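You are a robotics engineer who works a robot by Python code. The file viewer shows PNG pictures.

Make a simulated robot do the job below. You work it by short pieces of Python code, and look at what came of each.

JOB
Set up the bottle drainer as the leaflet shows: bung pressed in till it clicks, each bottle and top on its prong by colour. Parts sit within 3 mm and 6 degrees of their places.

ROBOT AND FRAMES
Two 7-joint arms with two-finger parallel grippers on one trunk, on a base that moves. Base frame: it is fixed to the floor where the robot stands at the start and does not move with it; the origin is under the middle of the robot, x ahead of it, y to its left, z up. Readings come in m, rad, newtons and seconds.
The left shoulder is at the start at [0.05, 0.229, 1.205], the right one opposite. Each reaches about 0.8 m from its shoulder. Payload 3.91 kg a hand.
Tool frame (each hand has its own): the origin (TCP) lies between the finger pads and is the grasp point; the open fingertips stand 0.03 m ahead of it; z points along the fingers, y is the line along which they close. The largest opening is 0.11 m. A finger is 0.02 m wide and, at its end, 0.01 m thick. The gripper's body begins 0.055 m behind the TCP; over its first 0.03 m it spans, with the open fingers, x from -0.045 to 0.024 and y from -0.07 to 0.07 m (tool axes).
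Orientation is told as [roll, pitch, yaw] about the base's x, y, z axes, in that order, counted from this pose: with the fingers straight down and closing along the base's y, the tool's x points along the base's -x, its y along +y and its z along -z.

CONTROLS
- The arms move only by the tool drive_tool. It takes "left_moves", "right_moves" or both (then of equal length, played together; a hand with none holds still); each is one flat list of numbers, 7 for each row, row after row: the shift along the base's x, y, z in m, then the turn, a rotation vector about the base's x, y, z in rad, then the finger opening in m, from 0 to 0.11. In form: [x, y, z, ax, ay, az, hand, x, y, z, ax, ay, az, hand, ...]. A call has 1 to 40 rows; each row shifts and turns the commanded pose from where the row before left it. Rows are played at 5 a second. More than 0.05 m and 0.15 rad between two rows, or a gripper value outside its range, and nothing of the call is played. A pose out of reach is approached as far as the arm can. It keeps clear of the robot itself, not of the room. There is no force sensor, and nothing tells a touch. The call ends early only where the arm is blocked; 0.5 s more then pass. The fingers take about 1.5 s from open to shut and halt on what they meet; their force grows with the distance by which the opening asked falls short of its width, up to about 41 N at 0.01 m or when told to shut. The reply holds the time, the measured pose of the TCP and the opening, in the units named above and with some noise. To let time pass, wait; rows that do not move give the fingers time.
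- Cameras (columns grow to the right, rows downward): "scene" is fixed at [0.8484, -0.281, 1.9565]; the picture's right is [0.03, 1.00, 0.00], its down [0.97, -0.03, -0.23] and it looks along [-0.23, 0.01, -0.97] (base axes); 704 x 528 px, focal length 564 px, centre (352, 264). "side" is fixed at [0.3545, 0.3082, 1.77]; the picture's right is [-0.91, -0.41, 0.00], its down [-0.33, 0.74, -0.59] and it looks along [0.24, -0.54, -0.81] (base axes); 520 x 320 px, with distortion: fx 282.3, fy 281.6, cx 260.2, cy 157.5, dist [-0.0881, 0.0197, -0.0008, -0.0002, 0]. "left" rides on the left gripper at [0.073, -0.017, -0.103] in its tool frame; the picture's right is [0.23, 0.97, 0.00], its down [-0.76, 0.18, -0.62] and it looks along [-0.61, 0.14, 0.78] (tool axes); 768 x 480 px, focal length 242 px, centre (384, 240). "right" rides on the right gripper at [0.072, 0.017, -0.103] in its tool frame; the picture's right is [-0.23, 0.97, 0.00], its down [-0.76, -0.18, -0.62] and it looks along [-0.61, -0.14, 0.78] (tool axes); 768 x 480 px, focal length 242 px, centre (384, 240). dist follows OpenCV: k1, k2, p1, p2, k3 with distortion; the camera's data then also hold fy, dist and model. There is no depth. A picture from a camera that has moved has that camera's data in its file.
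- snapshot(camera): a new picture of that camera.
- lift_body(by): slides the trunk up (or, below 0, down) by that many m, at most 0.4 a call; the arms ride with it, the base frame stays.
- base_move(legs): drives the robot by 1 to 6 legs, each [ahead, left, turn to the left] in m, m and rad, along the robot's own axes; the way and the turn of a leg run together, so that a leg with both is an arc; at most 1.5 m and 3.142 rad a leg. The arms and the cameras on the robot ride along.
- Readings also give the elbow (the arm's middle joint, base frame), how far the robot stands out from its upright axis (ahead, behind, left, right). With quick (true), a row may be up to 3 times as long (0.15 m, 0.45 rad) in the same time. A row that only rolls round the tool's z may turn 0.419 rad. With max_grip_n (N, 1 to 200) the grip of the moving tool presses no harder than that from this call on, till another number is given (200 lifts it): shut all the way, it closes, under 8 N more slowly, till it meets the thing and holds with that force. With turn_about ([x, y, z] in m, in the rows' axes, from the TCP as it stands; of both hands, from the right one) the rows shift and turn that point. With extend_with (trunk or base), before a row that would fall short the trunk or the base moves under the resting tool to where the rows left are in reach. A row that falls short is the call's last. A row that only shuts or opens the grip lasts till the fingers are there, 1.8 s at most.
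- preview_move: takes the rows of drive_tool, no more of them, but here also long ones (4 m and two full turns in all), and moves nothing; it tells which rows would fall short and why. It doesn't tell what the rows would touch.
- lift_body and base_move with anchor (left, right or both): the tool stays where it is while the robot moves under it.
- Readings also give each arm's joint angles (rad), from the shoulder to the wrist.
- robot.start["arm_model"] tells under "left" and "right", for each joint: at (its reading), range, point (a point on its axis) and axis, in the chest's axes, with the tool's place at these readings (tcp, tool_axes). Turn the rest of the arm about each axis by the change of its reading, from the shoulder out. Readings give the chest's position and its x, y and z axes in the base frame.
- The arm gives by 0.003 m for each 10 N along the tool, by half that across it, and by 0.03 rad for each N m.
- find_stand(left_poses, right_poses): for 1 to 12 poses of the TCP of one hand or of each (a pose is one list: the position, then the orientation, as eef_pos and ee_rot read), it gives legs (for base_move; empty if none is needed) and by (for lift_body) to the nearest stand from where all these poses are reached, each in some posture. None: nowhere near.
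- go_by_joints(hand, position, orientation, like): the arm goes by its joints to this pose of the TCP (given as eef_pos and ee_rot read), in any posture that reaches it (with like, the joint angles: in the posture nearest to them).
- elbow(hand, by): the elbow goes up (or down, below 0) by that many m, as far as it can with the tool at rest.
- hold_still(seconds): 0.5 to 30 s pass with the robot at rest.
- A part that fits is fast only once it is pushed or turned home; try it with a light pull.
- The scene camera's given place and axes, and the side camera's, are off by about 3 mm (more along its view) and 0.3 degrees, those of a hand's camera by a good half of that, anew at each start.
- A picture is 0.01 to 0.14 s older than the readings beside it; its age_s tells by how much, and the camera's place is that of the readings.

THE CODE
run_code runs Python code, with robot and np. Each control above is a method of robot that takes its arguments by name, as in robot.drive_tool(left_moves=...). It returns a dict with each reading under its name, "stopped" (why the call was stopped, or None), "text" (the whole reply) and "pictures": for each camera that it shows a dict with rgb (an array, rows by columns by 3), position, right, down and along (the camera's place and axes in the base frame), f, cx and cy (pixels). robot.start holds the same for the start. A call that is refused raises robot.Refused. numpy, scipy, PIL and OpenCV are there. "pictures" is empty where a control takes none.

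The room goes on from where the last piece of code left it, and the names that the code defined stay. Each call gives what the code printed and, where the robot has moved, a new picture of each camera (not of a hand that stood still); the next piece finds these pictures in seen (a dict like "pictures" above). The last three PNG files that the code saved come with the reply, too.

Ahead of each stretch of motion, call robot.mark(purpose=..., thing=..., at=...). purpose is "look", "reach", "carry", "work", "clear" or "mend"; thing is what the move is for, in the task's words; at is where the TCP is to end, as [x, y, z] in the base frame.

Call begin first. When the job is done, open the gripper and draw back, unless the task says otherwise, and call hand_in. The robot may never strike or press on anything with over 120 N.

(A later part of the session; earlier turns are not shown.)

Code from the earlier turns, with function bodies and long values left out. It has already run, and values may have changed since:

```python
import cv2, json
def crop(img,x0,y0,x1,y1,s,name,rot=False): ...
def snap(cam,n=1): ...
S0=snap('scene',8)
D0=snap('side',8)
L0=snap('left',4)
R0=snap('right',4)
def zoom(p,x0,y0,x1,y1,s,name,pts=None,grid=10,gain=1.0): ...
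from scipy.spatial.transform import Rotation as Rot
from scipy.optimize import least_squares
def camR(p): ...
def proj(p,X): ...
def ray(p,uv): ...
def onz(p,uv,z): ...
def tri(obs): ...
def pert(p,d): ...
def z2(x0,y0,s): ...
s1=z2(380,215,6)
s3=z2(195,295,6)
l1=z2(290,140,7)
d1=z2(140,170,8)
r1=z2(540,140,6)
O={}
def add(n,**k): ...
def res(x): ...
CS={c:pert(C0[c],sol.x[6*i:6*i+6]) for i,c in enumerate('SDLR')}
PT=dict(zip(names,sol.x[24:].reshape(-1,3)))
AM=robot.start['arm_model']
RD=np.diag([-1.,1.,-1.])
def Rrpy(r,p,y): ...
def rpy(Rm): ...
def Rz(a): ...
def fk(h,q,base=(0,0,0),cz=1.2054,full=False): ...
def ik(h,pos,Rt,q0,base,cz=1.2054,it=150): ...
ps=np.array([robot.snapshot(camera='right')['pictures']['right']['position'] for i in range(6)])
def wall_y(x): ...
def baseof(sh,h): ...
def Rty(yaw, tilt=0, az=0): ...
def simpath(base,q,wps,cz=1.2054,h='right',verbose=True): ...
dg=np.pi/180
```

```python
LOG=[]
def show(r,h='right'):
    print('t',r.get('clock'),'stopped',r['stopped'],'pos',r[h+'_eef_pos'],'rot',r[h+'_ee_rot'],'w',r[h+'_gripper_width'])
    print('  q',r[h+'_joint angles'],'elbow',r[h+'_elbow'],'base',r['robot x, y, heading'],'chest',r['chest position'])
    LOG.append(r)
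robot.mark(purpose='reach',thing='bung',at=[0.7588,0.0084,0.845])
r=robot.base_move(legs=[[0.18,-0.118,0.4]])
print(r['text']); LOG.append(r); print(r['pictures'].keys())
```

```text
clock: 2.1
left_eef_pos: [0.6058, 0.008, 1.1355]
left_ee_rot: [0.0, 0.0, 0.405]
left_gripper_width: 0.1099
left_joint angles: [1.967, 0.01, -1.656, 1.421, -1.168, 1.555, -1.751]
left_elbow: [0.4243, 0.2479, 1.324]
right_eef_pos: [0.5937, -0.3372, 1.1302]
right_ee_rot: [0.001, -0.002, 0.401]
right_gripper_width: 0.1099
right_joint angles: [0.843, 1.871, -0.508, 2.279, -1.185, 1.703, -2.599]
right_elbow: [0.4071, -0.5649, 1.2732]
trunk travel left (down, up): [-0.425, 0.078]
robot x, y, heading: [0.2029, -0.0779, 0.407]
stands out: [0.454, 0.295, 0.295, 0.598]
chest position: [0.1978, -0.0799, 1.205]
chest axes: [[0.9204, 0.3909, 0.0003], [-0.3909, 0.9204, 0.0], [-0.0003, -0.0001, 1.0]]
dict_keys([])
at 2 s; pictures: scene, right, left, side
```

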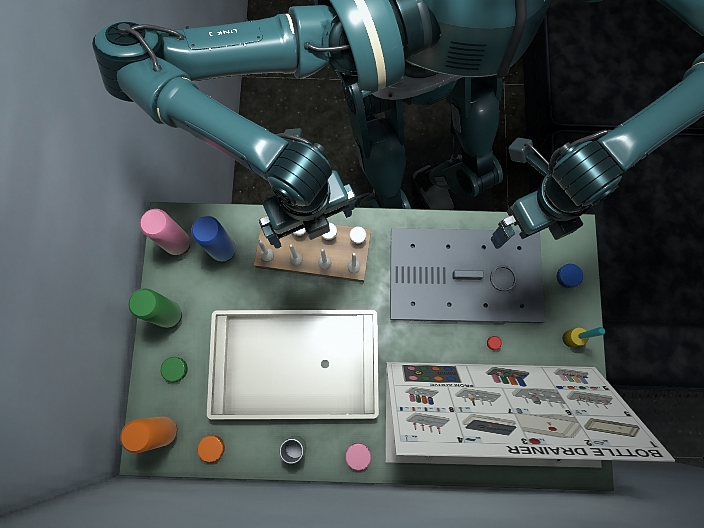

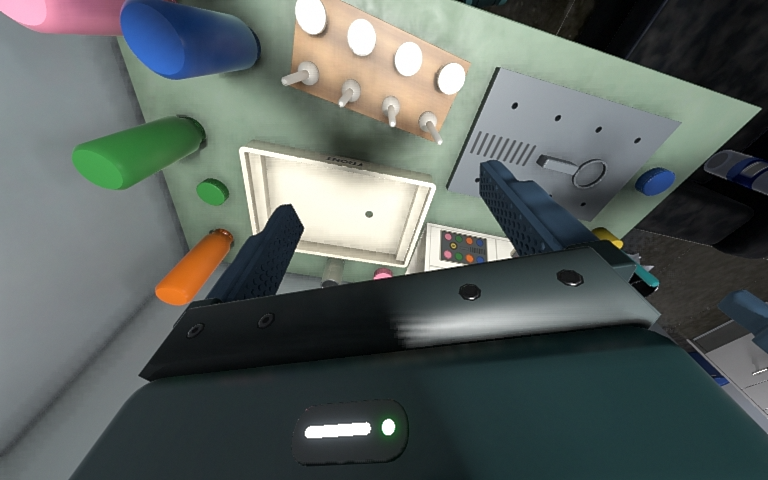

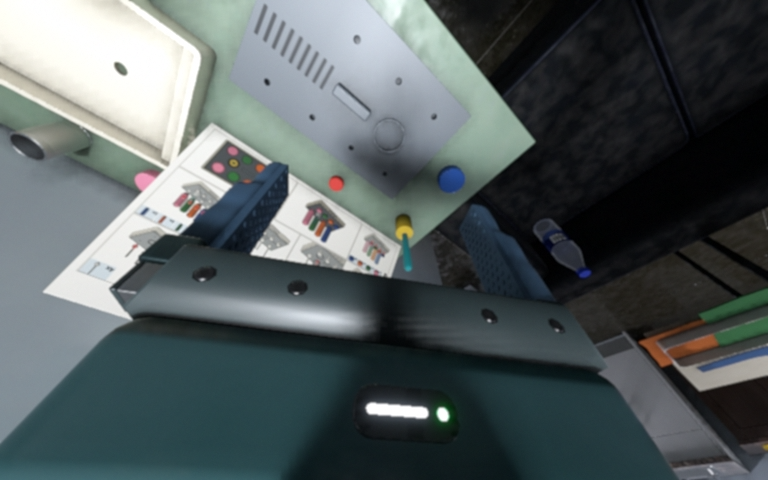

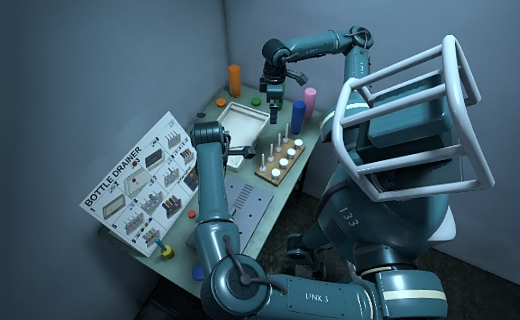

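```python
R1=snap('right',4); L1=snap('left',4); S1=snap('scene',4)
print(R1['position'],camR(R1),L1['position'])
zoom(R1,225,125,465,300,6,'a.png')
zoom(R1,430,50,700,240,5,'b.png')
zoom(R1,270,0,490,160,6,'c.png')
```

```text
[ 0.5202 -0.3497  1.2336] [[-0.1719  0.7709  0.6133]
 [ 0.9851  0.1351  0.1063]
 [-0.0009  0.6225 -0.7827]] [ 0.5457 -0.0372  1.2399]
at 2 s; pictures: a.png, b.png, c.png
```

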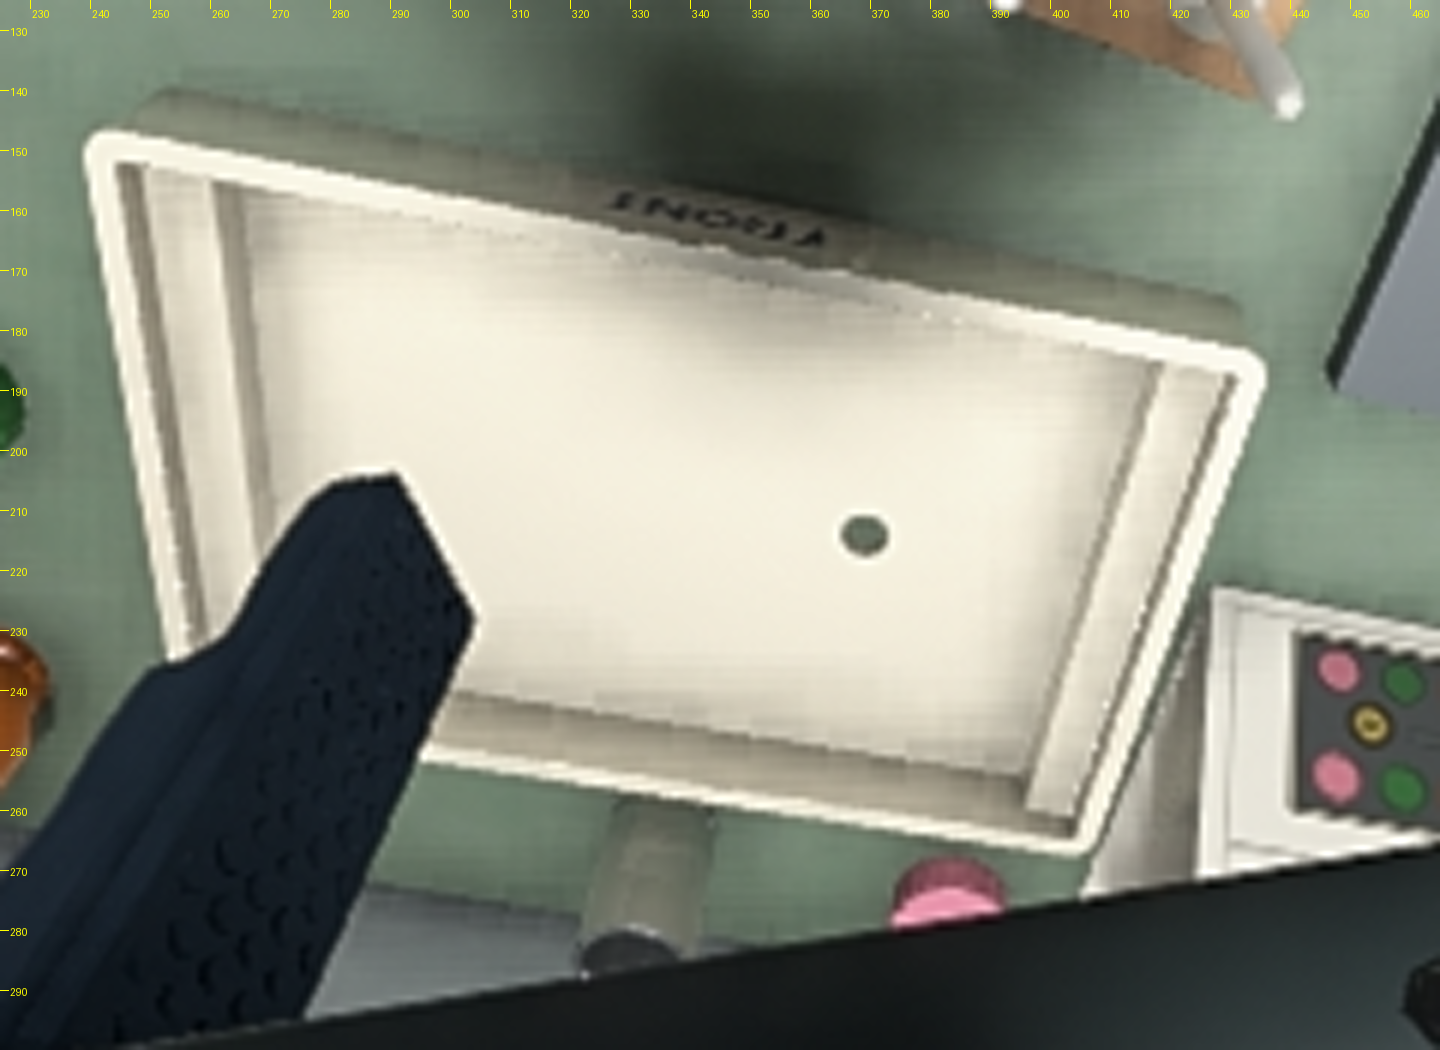

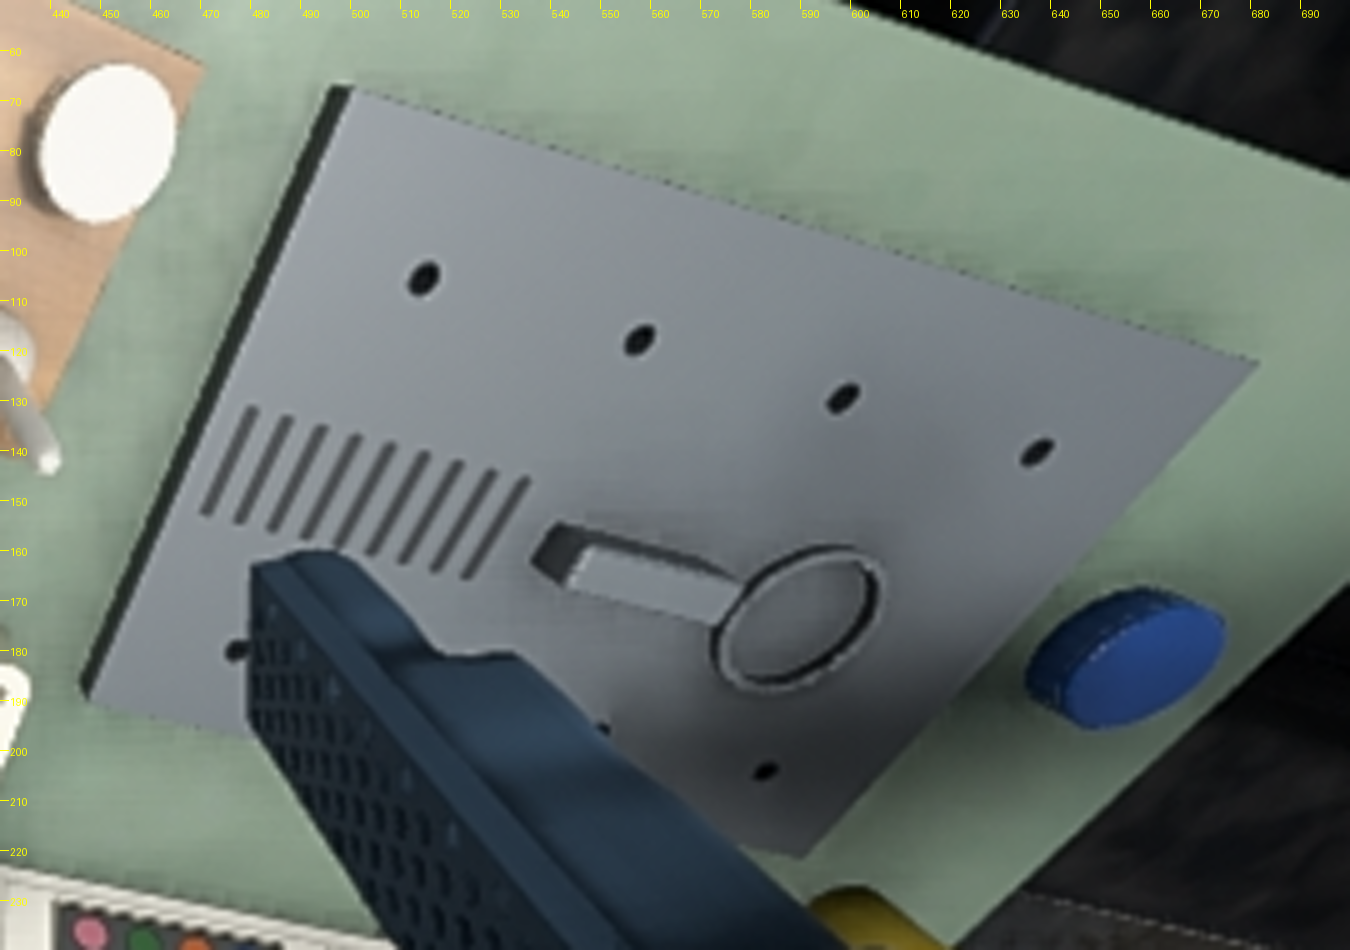

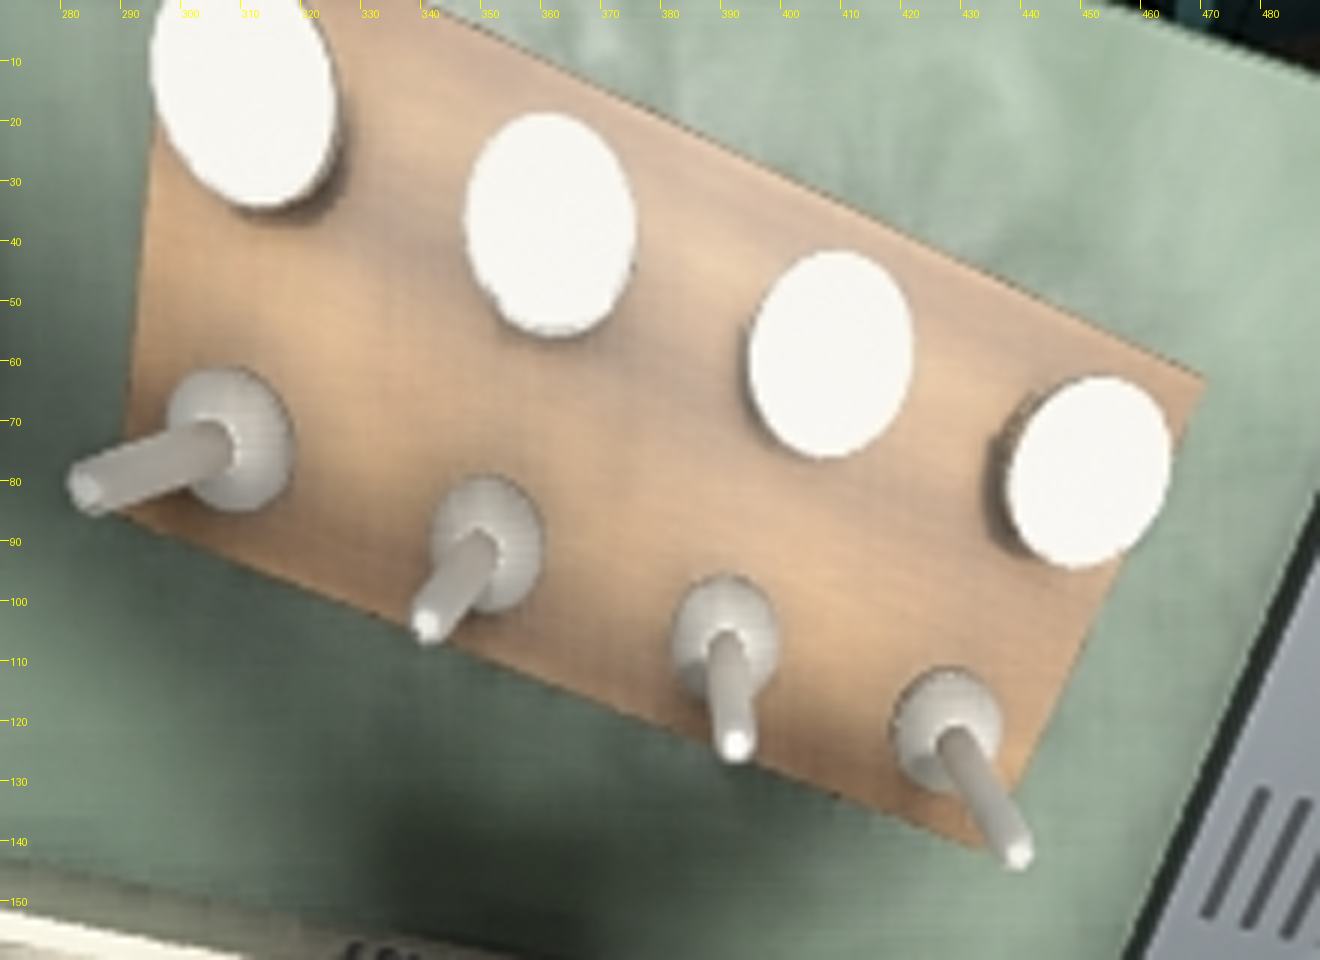

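```python
VW={'S':('S',S0),'D':('D',D0),'L':('L',L0),'R':('R',R0),'R1':('R',R1)}
ra=z2(225,125,6);rb=z2(430,50,5);rc=z2(270,0,6)
for n,uv in dict(h0=rb(424,278),h1=rb(639,340),h2=rb(843,398),h3=rb(1037,452),h7=rb(765,771),hole=ra(864,535),m1=rc(550,226),m2=rc(831,355),m3=rc(1089,473),
   t0=rc(86,492),t1=rc(427,624),t2=rc(735,745),t3=rc(1018,853),pc=rb(1261,362),rackc2=rc(1207,378)).items(): add(n,R1=uv)
add('ti_nr',R1=ra(115,163),S=s3(127,116)); add('ti_nl',R1=ra(1240,375),S=s3(1067,115)); add('ti_fl',R1=ra(1073,838),S=s3(1075,710))
add('lg_nr',R1=ra(211,180),S=s3(188,126)); add('lg_fl',R1=ra(1026,808),S=s3(1019,708))
add('p_nr',R1=rb(354,87),S=s1(72,79),L=l1(150,138)); add('p_fr',R1=rb(91,700),S=s1(66,623)); add('p_fl',R1=rb(803,858),S=s1(987,640),D=d1(366,583),L=l1(990,905))
add('p_nr_low',R1=rb(332,86),L=l1(157,117)); add('pc_low',R=r1(808,308),L=l1(1242,413))
def camfix(p,e):
    Rm=camR(p); return pert(p,np.r_[Rm@e[:3],Rm@e[3:]])
def BA(verbose=True,use=None):
    global CS,PT,EXT
    vs=list(VW); nm=[n for n in O if len(O[n])>1]
    X0=np.array([PT[n] if n in PT else tri([(VW[c][1],uv) for c,uv in O[n].items()]) for n in nm])
    hv=[v for v in vs if VW[v][0] in 'LR']; n0=24+6*len(hv)
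    def cams(x):
        cs={}
        for v in vs:
            k,p=VW[v]; i='SDLR'.index(k); p=camfix(p,x[6*i:6*i+6])
            if v in hv: j=24+6*hv.index(v); p=pert(p,x[j:j+6])
            cs[v]=p
        return cs
    byv={v:([i for i,n in enumerate(nm) if v in O[n]],np.array([O[n][v] for n in nm if v in O[n]])) for v in vs}
    def res(x):
        cs=cams(x); X=x[n0:].reshape(-1,3); r=[]
        for i,c in enumerate('SDLR'):
            k=1 if c in 'SD' else 0.55
            r+=list(x[6*i:6*i+3]/(0.0025*k))+list(x[6*i+3:6*i+6]/(0.004*k))
        r+=list((x[24:n0].reshape(-1,6)/np.array([.0006]*3+[.0015]*3)).ravel())
        for v in vs:
            if len(byv[v][0]): r+=list(((proj(cs[v],X[byv[v][0]])-byv[v][1])/(0.2 if VW[v][0]=='S' else 0.3)).ravel())
        return np.array(r)
    sol=least_squares(res,np.r_[np.zeros(n0),X0.ravel()],loss='soft_l1',x_scale=0.001)
    CS=cams(sol.x); PT=dict(zip(nm,sol.x[n0:].reshape(-1,3))); EXT={c:sol.x[6*i:6*i+6] for i,c in enumerate('SDLR')}
    print(sol.x[:n0].reshape(-1,6)*1000,hv,'rms',np.std(sol.fun[n0:]))
    if verbose:
        for n in nm:
            if use is None or n in use: print(n,PT[n],'maxres %.2f'%max(np.abs(proj(CS[c],PT[n])[0]-uv).max() for c,uv in O[n].items()))
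BA()

# ---- motion helpers: state = x,y,z,yaw,tx,ty,open
def Rof(s): return Rot.from_rotvec([s[4],s[5],0]).as_matrix()@Rz(s[3])@RD
def mkrows(s0,wps,v=0.04,w=0.11,acc=0.3):
    # wps: list of (state, blend radius, speed factor for the segment that leads there)
    P_=[np.array(s0,float)]+[np.array(a[0],float) for a in wps]; bl=[0]+[a[1] for a in wps]; sp=[a[2] for a in wps]
    def ln(d): return max(np.linalg.norm(d[:3])/v,np.linalg.norm(d[3:6])/w,abs(d[6])/0.014,1e-9)
    pts=[P_[0]];vs=[sp[0]]
    for i in range(1,len(P_)):
        a=pts[-1]; c=P_[i]
        if i<len(P_)-1 and bl[i]>0:
            d0=P_[i-1]-c; d1_=P_[i+1]-c
            f0=min(0.5 if bl[i-1]>0 else 0.9,bl[i]/max(np.linalg.norm(d0[:3]),1e-6)); f1=min(0.5 if bl[i+1]>0 else 0.9,bl[i]/max(np.linalg.norm(d1_[:3]),1e-6))
            e0=c+d0*f0; e1=c+d1_*f1
            for t in np.linspace(0,1,41)[1:]: pts.append(a+(e0-a)*t); vs.append(sp[i-1])
            for t in np.linspace(0,1,41)[1:]: pts.append((1-t)**2*e0+2*t*(1-t)*c+t*t*e1); vs.append(max(sp[i-1],sp[i]) if t<0.999 else sp[i])
        else:
            for t in np.linspace(0,1,81)[1:]: pts.append(a+(c-a)*t); vs.append(sp[i-1])
    pts=np.array(pts); vs=np.array(vs,float); ds=np.array([ln(d) for d in np.diff(pts,axis=0)])
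    vs[0]=0.05; vs[-1]=0.02
    for i in range(1,len(vs)): vs[i]=min(vs[i],np.sqrt(vs[i-1]**2+2*acc*ds[i-1]))
    for i in range(len(vs)-2,-1,-1): vs[i]=min(vs[i],np.sqrt(vs[i+1]**2+2*acc*ds[i]))
    T=np.r_[0,np.cumsum(ds/((vs[1:]+vs[:-1])/2))]; n=max(1,int(np.ceil(T[-1]-1e-6)))
    ts=np.linspace(0,T[-1],n+1)
    return np.array([np.interp(ts,T,pts[:,k]) for k in range(7)]).T
def torows(st):
    rows=[]
    for a,b in zip(st[:-1],st[1:]):
        rows.append(np.r_[b[:3]-a[:3],Rot.from_matrix(Rof(b)@Rof(a).T).as_rotvec(),np.clip(b[6],0,0.11)])
    return np.array(rows)
CMD={'right':np.array([0.5932,-0.3370,1.1300,0.4016,0,0,0.11]),'left':np.array([0.6058,0.008,1.1358,0.403,0,0,0.11])}
def st(x,y,z,yaw=None,op=None,t=None,h='right'):
    c=CMD[h]; return np.array([x,y,z,c[3] if yaw is None else yaw,*(c[4:6] if t is None else t),c[6] if op is None else op])
def prev(wps,h='right',**k):
    s=mkrows(CMD[h],wps,**k); rows=torows(s)
    if len(rows)>40: rows=torows(s[np.unique(np.linspace(0,len(s)-1,41).round().astype(int))])
    print(len(s)-1,'rows:',robot.preview_move(**{h+'_moves':rows.ravel().tolist()})['text'])
def go(wps,h='right',grip=None,quiet=False,**k):
    global last
    s=mkrows(CMD[h],wps,**k); rows=torows(s); kw={} if grip is None else {'max_grip_n':grip}
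    for i in range(0,len(rows),40):
        last=robot.drive_tool(**{h+'_moves':rows[i:i+40].ravel().tolist()},**kw)
        if last['stopped']: print('STOPPED',last['text']); LOG.append(last); raise RuntimeError('stopped')
    CMD[h]=s[-1].copy()
    if not quiet: show(last,h); print('  err mm',(np.array(last[h+'_eef_pos'])-CMD[h][:3])*1000,'rot err mrad',Rot.from_matrix(Rrpy(*last[h+'_ee_rot'])@Rof(CMD[h]).T).as_rotvec()*1000)
    return last
wR=[(st(0.70,-0.06,1.03,0.1,0.07),0.08,1),(st(0.7588,0.0084,0.895,0.0,0.055),0,0.8)]
pl=np.array([0.198,-0.08,0])+Rz(0.402)@np.array([0.22,0.33,1.12])
wL=[(st(*pl,yaw=1.1,h='left'),0,1)]
print(pl); prev(wR); prev(wL,'left')
```

```text
[[-0.7923  1.2274 -1.2275 -1.9107  0.514  -2.7212]
 [ 0.9914 -1.9641  0.7675  3.1693  1.6626  0.9521]
 [ 0.6329  0.3334 -0.6462  0.9603 -1.1831  0.9345]
 [ 0.5972 -0.2517  1.7595 -1.7334 -0.9094 -0.7925]
 [-0.0459  0.1034  0.1282 -0.2228  0.3786 -0.6747]
 [ 0.1134 -0.2856 -0.0818 -1.6073  0.1539 -0.7778]
 [-0.1344  0.3654 -0.1116  0.7417 -0.4432  0.8179]] ['L', 'R', 'R1'] rms 0.5484455578956018
h0 [ 0.5549 -0.1455  0.8254] maxres 0.13
h1 [ 0.5588 -0.0722  0.8253] maxres 0.22
h2 [0.5627 0.0014 0.8254] maxres 0.18
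h3 [0.5664 0.0748 0.8254] maxres 0.13
h4 [ 0.676  -0.1519  0.8257] maxres 0.12
h5 [ 0.68   -0.0784  0.8254] maxres 0.08
h6 [ 0.6839 -0.0049  0.8251] maxres 0.10
h7 [0.6877 0.0686 0.8254] maxres 0.10
m0 [ 0.5077 -0.4354  0.8622] maxres 0.13
m1 [ 0.5174 -0.3765  0.8627] maxres 0.38
m2 [ 0.5275 -0.3176  0.8623] maxres 0.16
m3 [ 0.5377 -0.2587  0.8624] maxres 0.32
t0 [ 0.5664 -0.4451  0.9359] maxres 0.40
t1 [ 0.5764 -0.3864  0.9355] maxres 0.32
t2 [ 0.5866 -0.3277  0.9361] maxres 0.13
t3 [ 0.5965 -0.2689  0.9359] maxres 0.09
bung [0.7596 0.0075 0.8221] maxres 0.17
capB [0.6254 0.1773 0.8228] maxres 0.27
hole [ 0.7902 -0.3329  0.8121] maxres 0.14
bP [ 0.5334 -0.6323  0.973 ] maxres 0.25
bB [ 0.5507 -0.5377  0.9734] maxres 0.22
bG [ 0.6825 -0.6443  0.972 ] maxres 0.06
bO [ 0.9088 -0.6453  0.9734] maxres 0.60
capG [ 0.7917 -0.6333  0.8222] maxres 0.15
capO [ 0.9437 -0.5544  0.8256] maxres 0.18
cup [ 0.9481 -0.3938  0.8808] maxres 0.06
pc [0.5313 0.1219 0.8244] maxres 0.56
tc [0.493  0.2519 0.8029] maxres 0.04
brushtip [0.7542 0.1665 0.9537] maxres 0.10
brushhead [0.7545 0.1662 0.8543] maxres 0.56
rackc [ 0.6242 -0.249   0.8276] maxres 0.19
rackc2 [ 0.5175 -0.2301  0.8274] maxres 0.45
rackc3 [ 0.4805 -0.4567  0.8265] maxres 0.35
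ti_nr [ 0.6881 -0.545   0.8453] maxres 0.21
ti_nl [ 0.697  -0.2341  0.8422] maxres 0.52
ti_fl [ 0.8876 -0.2396  0.8445] maxres 0.12
lg_nr [ 0.6914 -0.5253  0.8385] maxres 0.92
lg_fl [ 0.8868 -0.2571  0.8323] maxres 0.14
p_nr [ 0.5151 -0.1865  0.8231] maxres 0.33
p_fr [ 0.705  -0.1971  0.8235] maxres 0.59
p_fl [0.7208 0.1107 0.8255] maxres 0.45
p_nr_low [ 0.5156 -0.1877  0.8092] maxres 0.03
pc_low [0.5304 0.1194 0.8103] maxres 0.05
[0.2713 0.3098 1.12  ]
16 rows: every row is in reach
15 rows: left hand would fall short: row 13 (row 13: joint 4 at its end (1 is at the shoulder); short by 0.019 m and 0.035 rad; the last pose is in reach with the trunk moved by -0.05 m; with extend_with the robot looks for a place from which the rows are in reach)
at 2 s; pictures: scene, side
```

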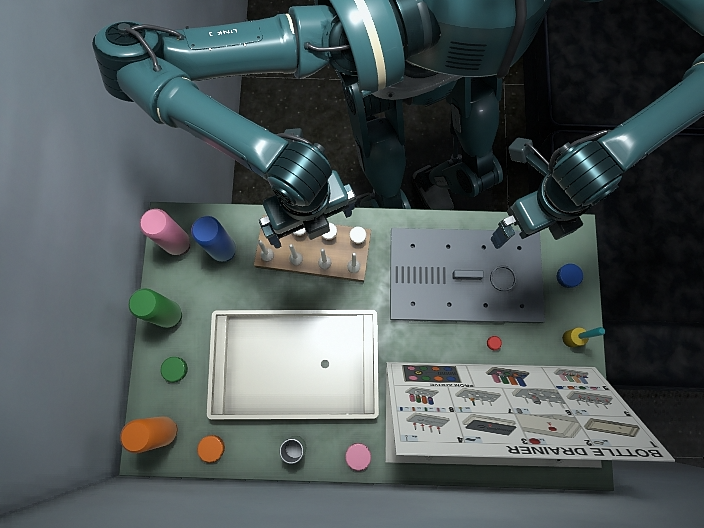

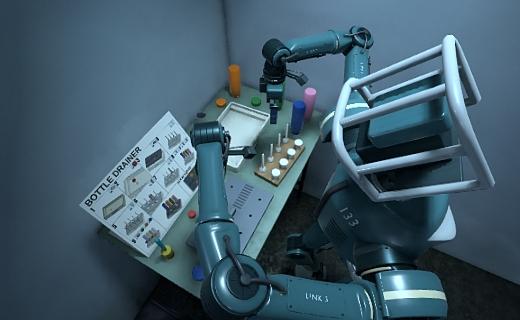

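```python
pl=np.array([0.198,-0.08,0])+Rz(0.402)@np.array([0.30,0.38,1.10])
wL=[(st(*pl,yaw=1.1,h='left'),0,1)]
wR=[(st(0.70,-0.06,1.03,0.1,0.07),0.08,1),(st(0.7596,0.0075,0.885,0.0,0.055),0,0.8)]
sL=mkrows(CMD['left'],wL); sR=mkrows(CMD['right'],wR)
n=max(len(sL),len(sR))
pad=lambda s:np.r_[s,np.repeat(s[-1:],n-len(s),0)]
a,b=torows(pad(sL)).ravel().tolist(),torows(pad(sR)).ravel().tolist()
t=robot.preview_move(left_moves=a,right_moves=b)['text']; print(t)
if 'every row' in t:
    robot.mark(purpose='reach',thing='bung',at=[0.7596,0.0075,0.845])
    last=robot.drive_tool(left_moves=a,right_moves=b); CMD['left']=sL[-1];CMD['right']=sR[-1]
    print(last['text']); LOG.append(last)
    R2=snap('right',4); print(R2['position'])
    zoom(R2,290,100,530,280,5,'a.png',pts=proj(camfix(R2,EXT['R']),[PT['bung']]))
```

```text
every row is in reach
clock: 5.9
left_eef_pos: [0.3257, 0.3862, 1.1003]
left_ee_rot: [0.0, -0.007, 1.095]
left_gripper_width: 0.1099
left_joint angles: [2.061, 1.609, -1.73, 2.241, -1.379, 1.84, -1.787]
left_elbow: [0.0398, 0.4418, 1.2074]
right_eef_pos: [0.7586, 0.0085, 0.8857]
right_ee_rot: [-0.003, 0.0, 0.002]
right_gripper_width: 0.0549
right_joint angles: [1.196, 0.403, -1.358, 1.201, -1.915, 1.504, -1.969]
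right_elbow: [0.6264, -0.2597, 1.1045]
left joints allow a turn about the tool's z of: [1.222, -4.712]
right joints allow a turn about the tool's z of: [5.411, -1.047]
trunk travel left (down, up): [-0.425, 0.078]
robot x, y, heading: [0.2032, -0.078, 0.407]
stands out: [0.599, 0.295, 0.601, 0.402]
chest position: [0.1978, -0.0794, 1.207]
chest axes: [[0.9203, 0.3911, 0.0], [-0.3911, 0.9203, 0.0001], [0.0, -0.0001, 1.0]]
[0.6874 0.0251 0.9894]
at 6 s; pictures: scene, right, left, side, a.png
```

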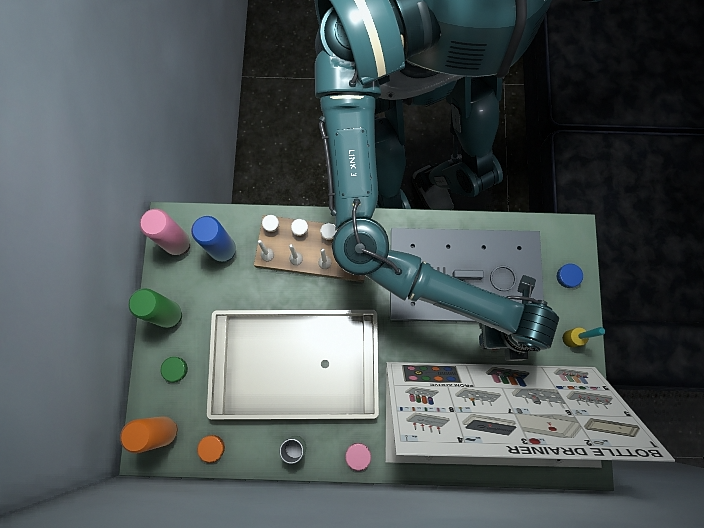

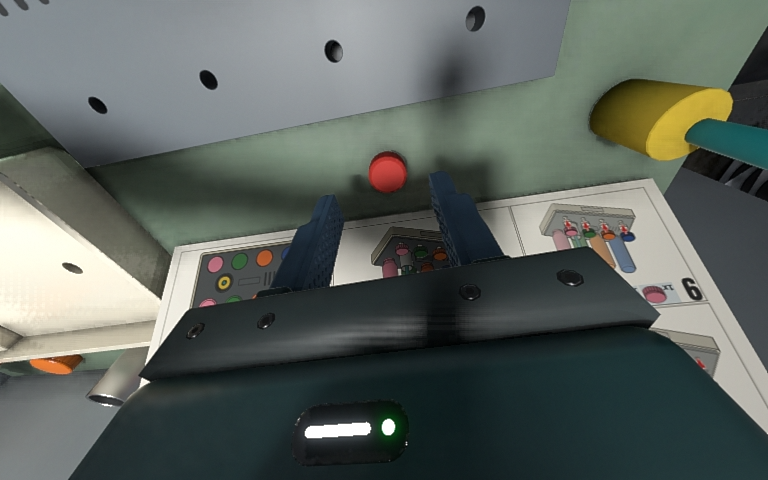

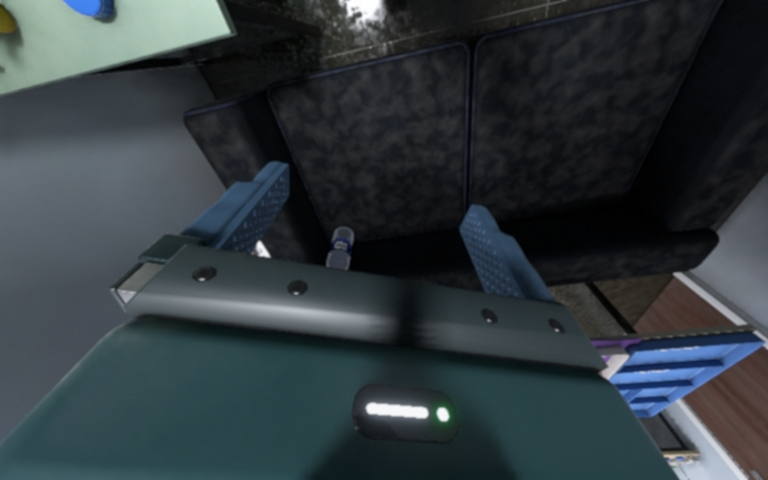

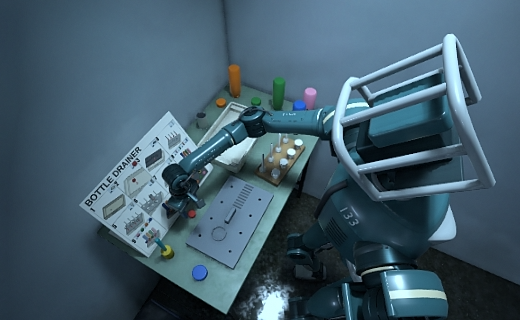

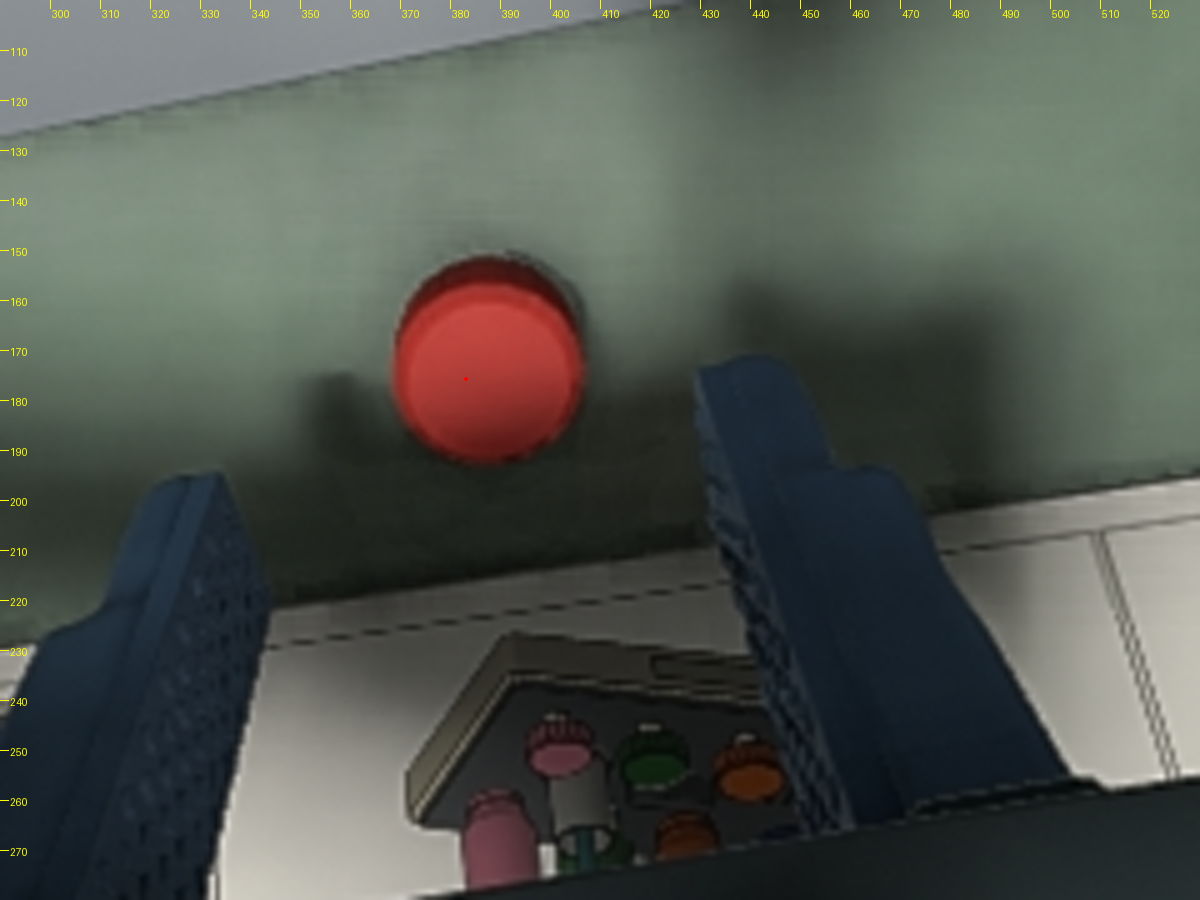

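```python
Rc=camfix(R2,EXT['R'])
ks=['h4','h5','h6','h7','bung','hole','p_fr','p_fl']
print(proj(Rc,[PT[k] for k in ks])); print(proj(R2,[PT[k] for k in ks])); print(camR(R2))
zoom(R2,50,0,580,290,3,'a.png',pts=proj(Rc,[PT[k] for k in ks]),grid=20)
zoom(R2,160,170,400,330,6,'b.png',gain=1.4)
zoom(R2,500,160,740,330,6,'c.png',gain=1.2)
```

```text
[[ 92.1777 106.5156]
 [203.0976  81.0191]
 [327.9618  52.1099]
 [469.827   18.9948]
 [383.2644 175.8319]
 [ 71.2906 268.6829]
 [ 83.572  167.2227]
 [548.6036  74.1739]]
[[ 96.3032 108.3267]
 [206.1772  83.2256]
 [329.522   54.8427]
 [469.2233  22.443 ]
 [383.8199 176.5703]
 [ 73.4128 268.945 ]
 [ 87.0188 168.2193]
 [546.8963  76.4525]]
[[ 0.2273  0.7612  0.6074]
 [ 0.9738 -0.1753 -0.1447]
 [-0.0037  0.6244 -0.7811]]
at 6 s; pictures: a.png, b.png, c.png
```

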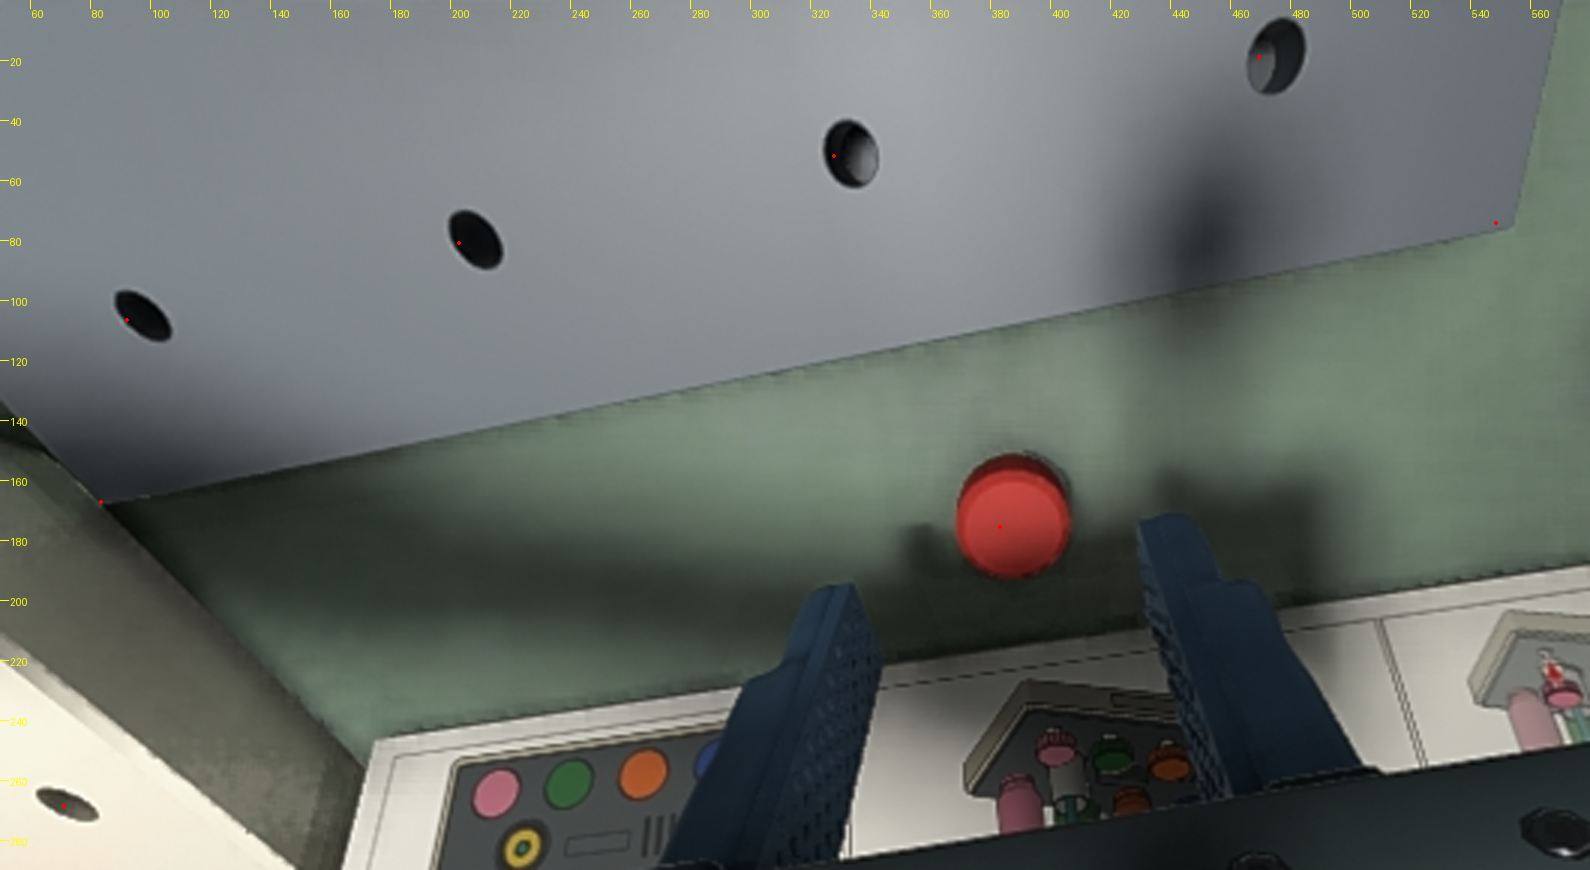

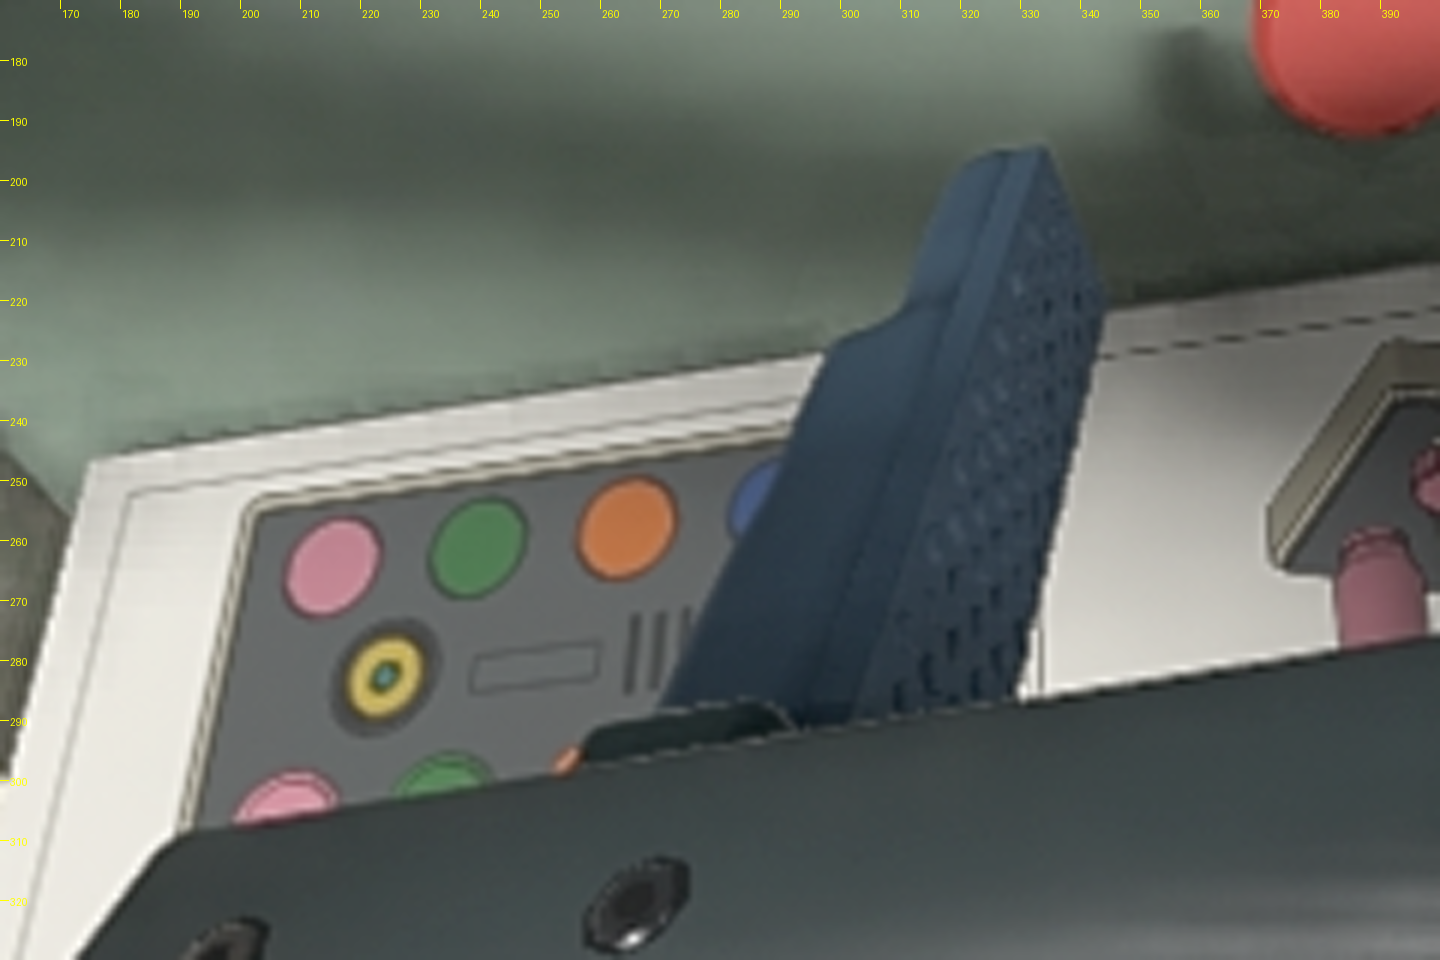

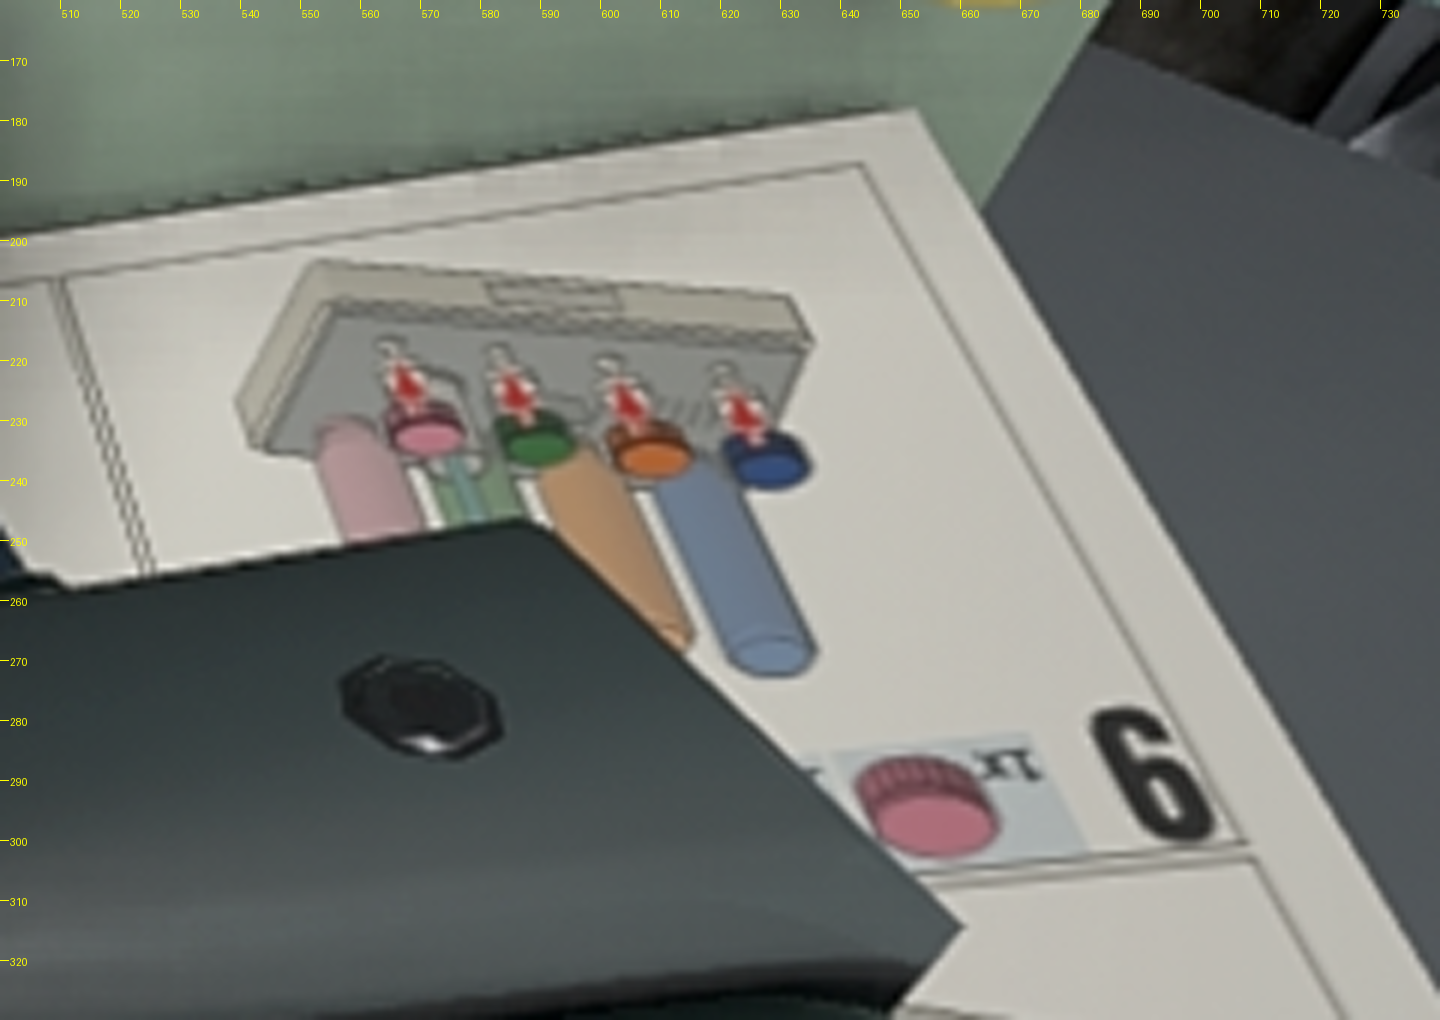

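```python
def blob(p,uv,rad,dark=True,ch=None):
    im=p['f32'] if 'f32' in p else p['rgb'].astype(np.float32)
    g=im.mean(2) if ch is None else ch(im)
    u,v=uv
    for it in range(3):
        x0,x1,y0,y1=max(0,int(u-rad)),int(u+rad)+1,max(0,int(v-rad)),int(v+rad)+1
        c=g[y0:y1,x0:x1]; cu=cv2.resize(c,None,fx=6,fy=6,interpolation=cv2.INTER_LINEAR)
        bg=np.median(np.r_[c[0],c[-1],c[:,0],c[:,-1]]); ex=np.percentile(c,3 if dark else 97)
        m=((cu<(bg+ex)/2) if dark else (cu>(bg+ex)/2)).astype(np.uint8)
        cn,_=cv2.findContours(m,cv2.RETR_EXTERNAL,cv2.CHAIN_APPROX_NONE); cn=max(cn,key=cv2.contourArea)
        mm=cv2.moments(cv2.convexHull(cn)); u,v=x0+(mm['m10']/mm['m00']+.5)/6,y0+(mm['m01']/mm['m00']+.5)/6
    return np.array([u,v])
print('first',blob(R2,(208,80),16),R2['position'])
for i in range(3):
    r=robot.hold_still(seconds=0.5); p=snap('right',2)
    print(r['right_eef_pos'],r['right_ee_rot'],r['right_joint angles'],r['chest position'],p['position'],p['along'],blob(p,(208,80),16),p['age_s'])
R2b=p
zoom(R2b,300,160,480,250,9,'a.png',gain=1.8)
zoom(R1,260,150,520,260,6,'b.png',gain=1.8)
```

```text
first [208.5988  79.9573] [0.6874 0.0251 0.9894]
[0.7585, 0.0085, 0.8859] [-0.003, 0.0, 0.002] [1.196, 0.403, -1.358, 1.201, -1.915, 1.504, -1.969] [0.1978, -0.0794, 1.207] [0.6872 0.0251 0.9896] [ 0.6075 -0.1445 -0.7811] [208.8903  80.0631] 0.028
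[0.7586, 0.0084, 0.8859] [-0.003, 0.0, 0.002] [1.196, 0.405, -1.358, 1.201, -1.915, 1.504, -1.969] [0.1978, -0.0794, 1.207] [0.6873 0.025  0.9896] [ 0.6074 -0.1446 -0.7811] [208.962   79.9502] 0.037
[0.7586, 0.0084, 0.8859] [-0.003, 0.0, 0.002] [1.196, 0.405, -1.358, 1.201, -1.915, 1.504, -1.969] [0.1978, -0.0794, 1.207] [0.6873 0.025  0.9896] [ 0.6074 -0.1446 -0.7811] [208.9613  79.9402] 0.046
at 7 s; pictures: scene, side, a.png, b.png
```

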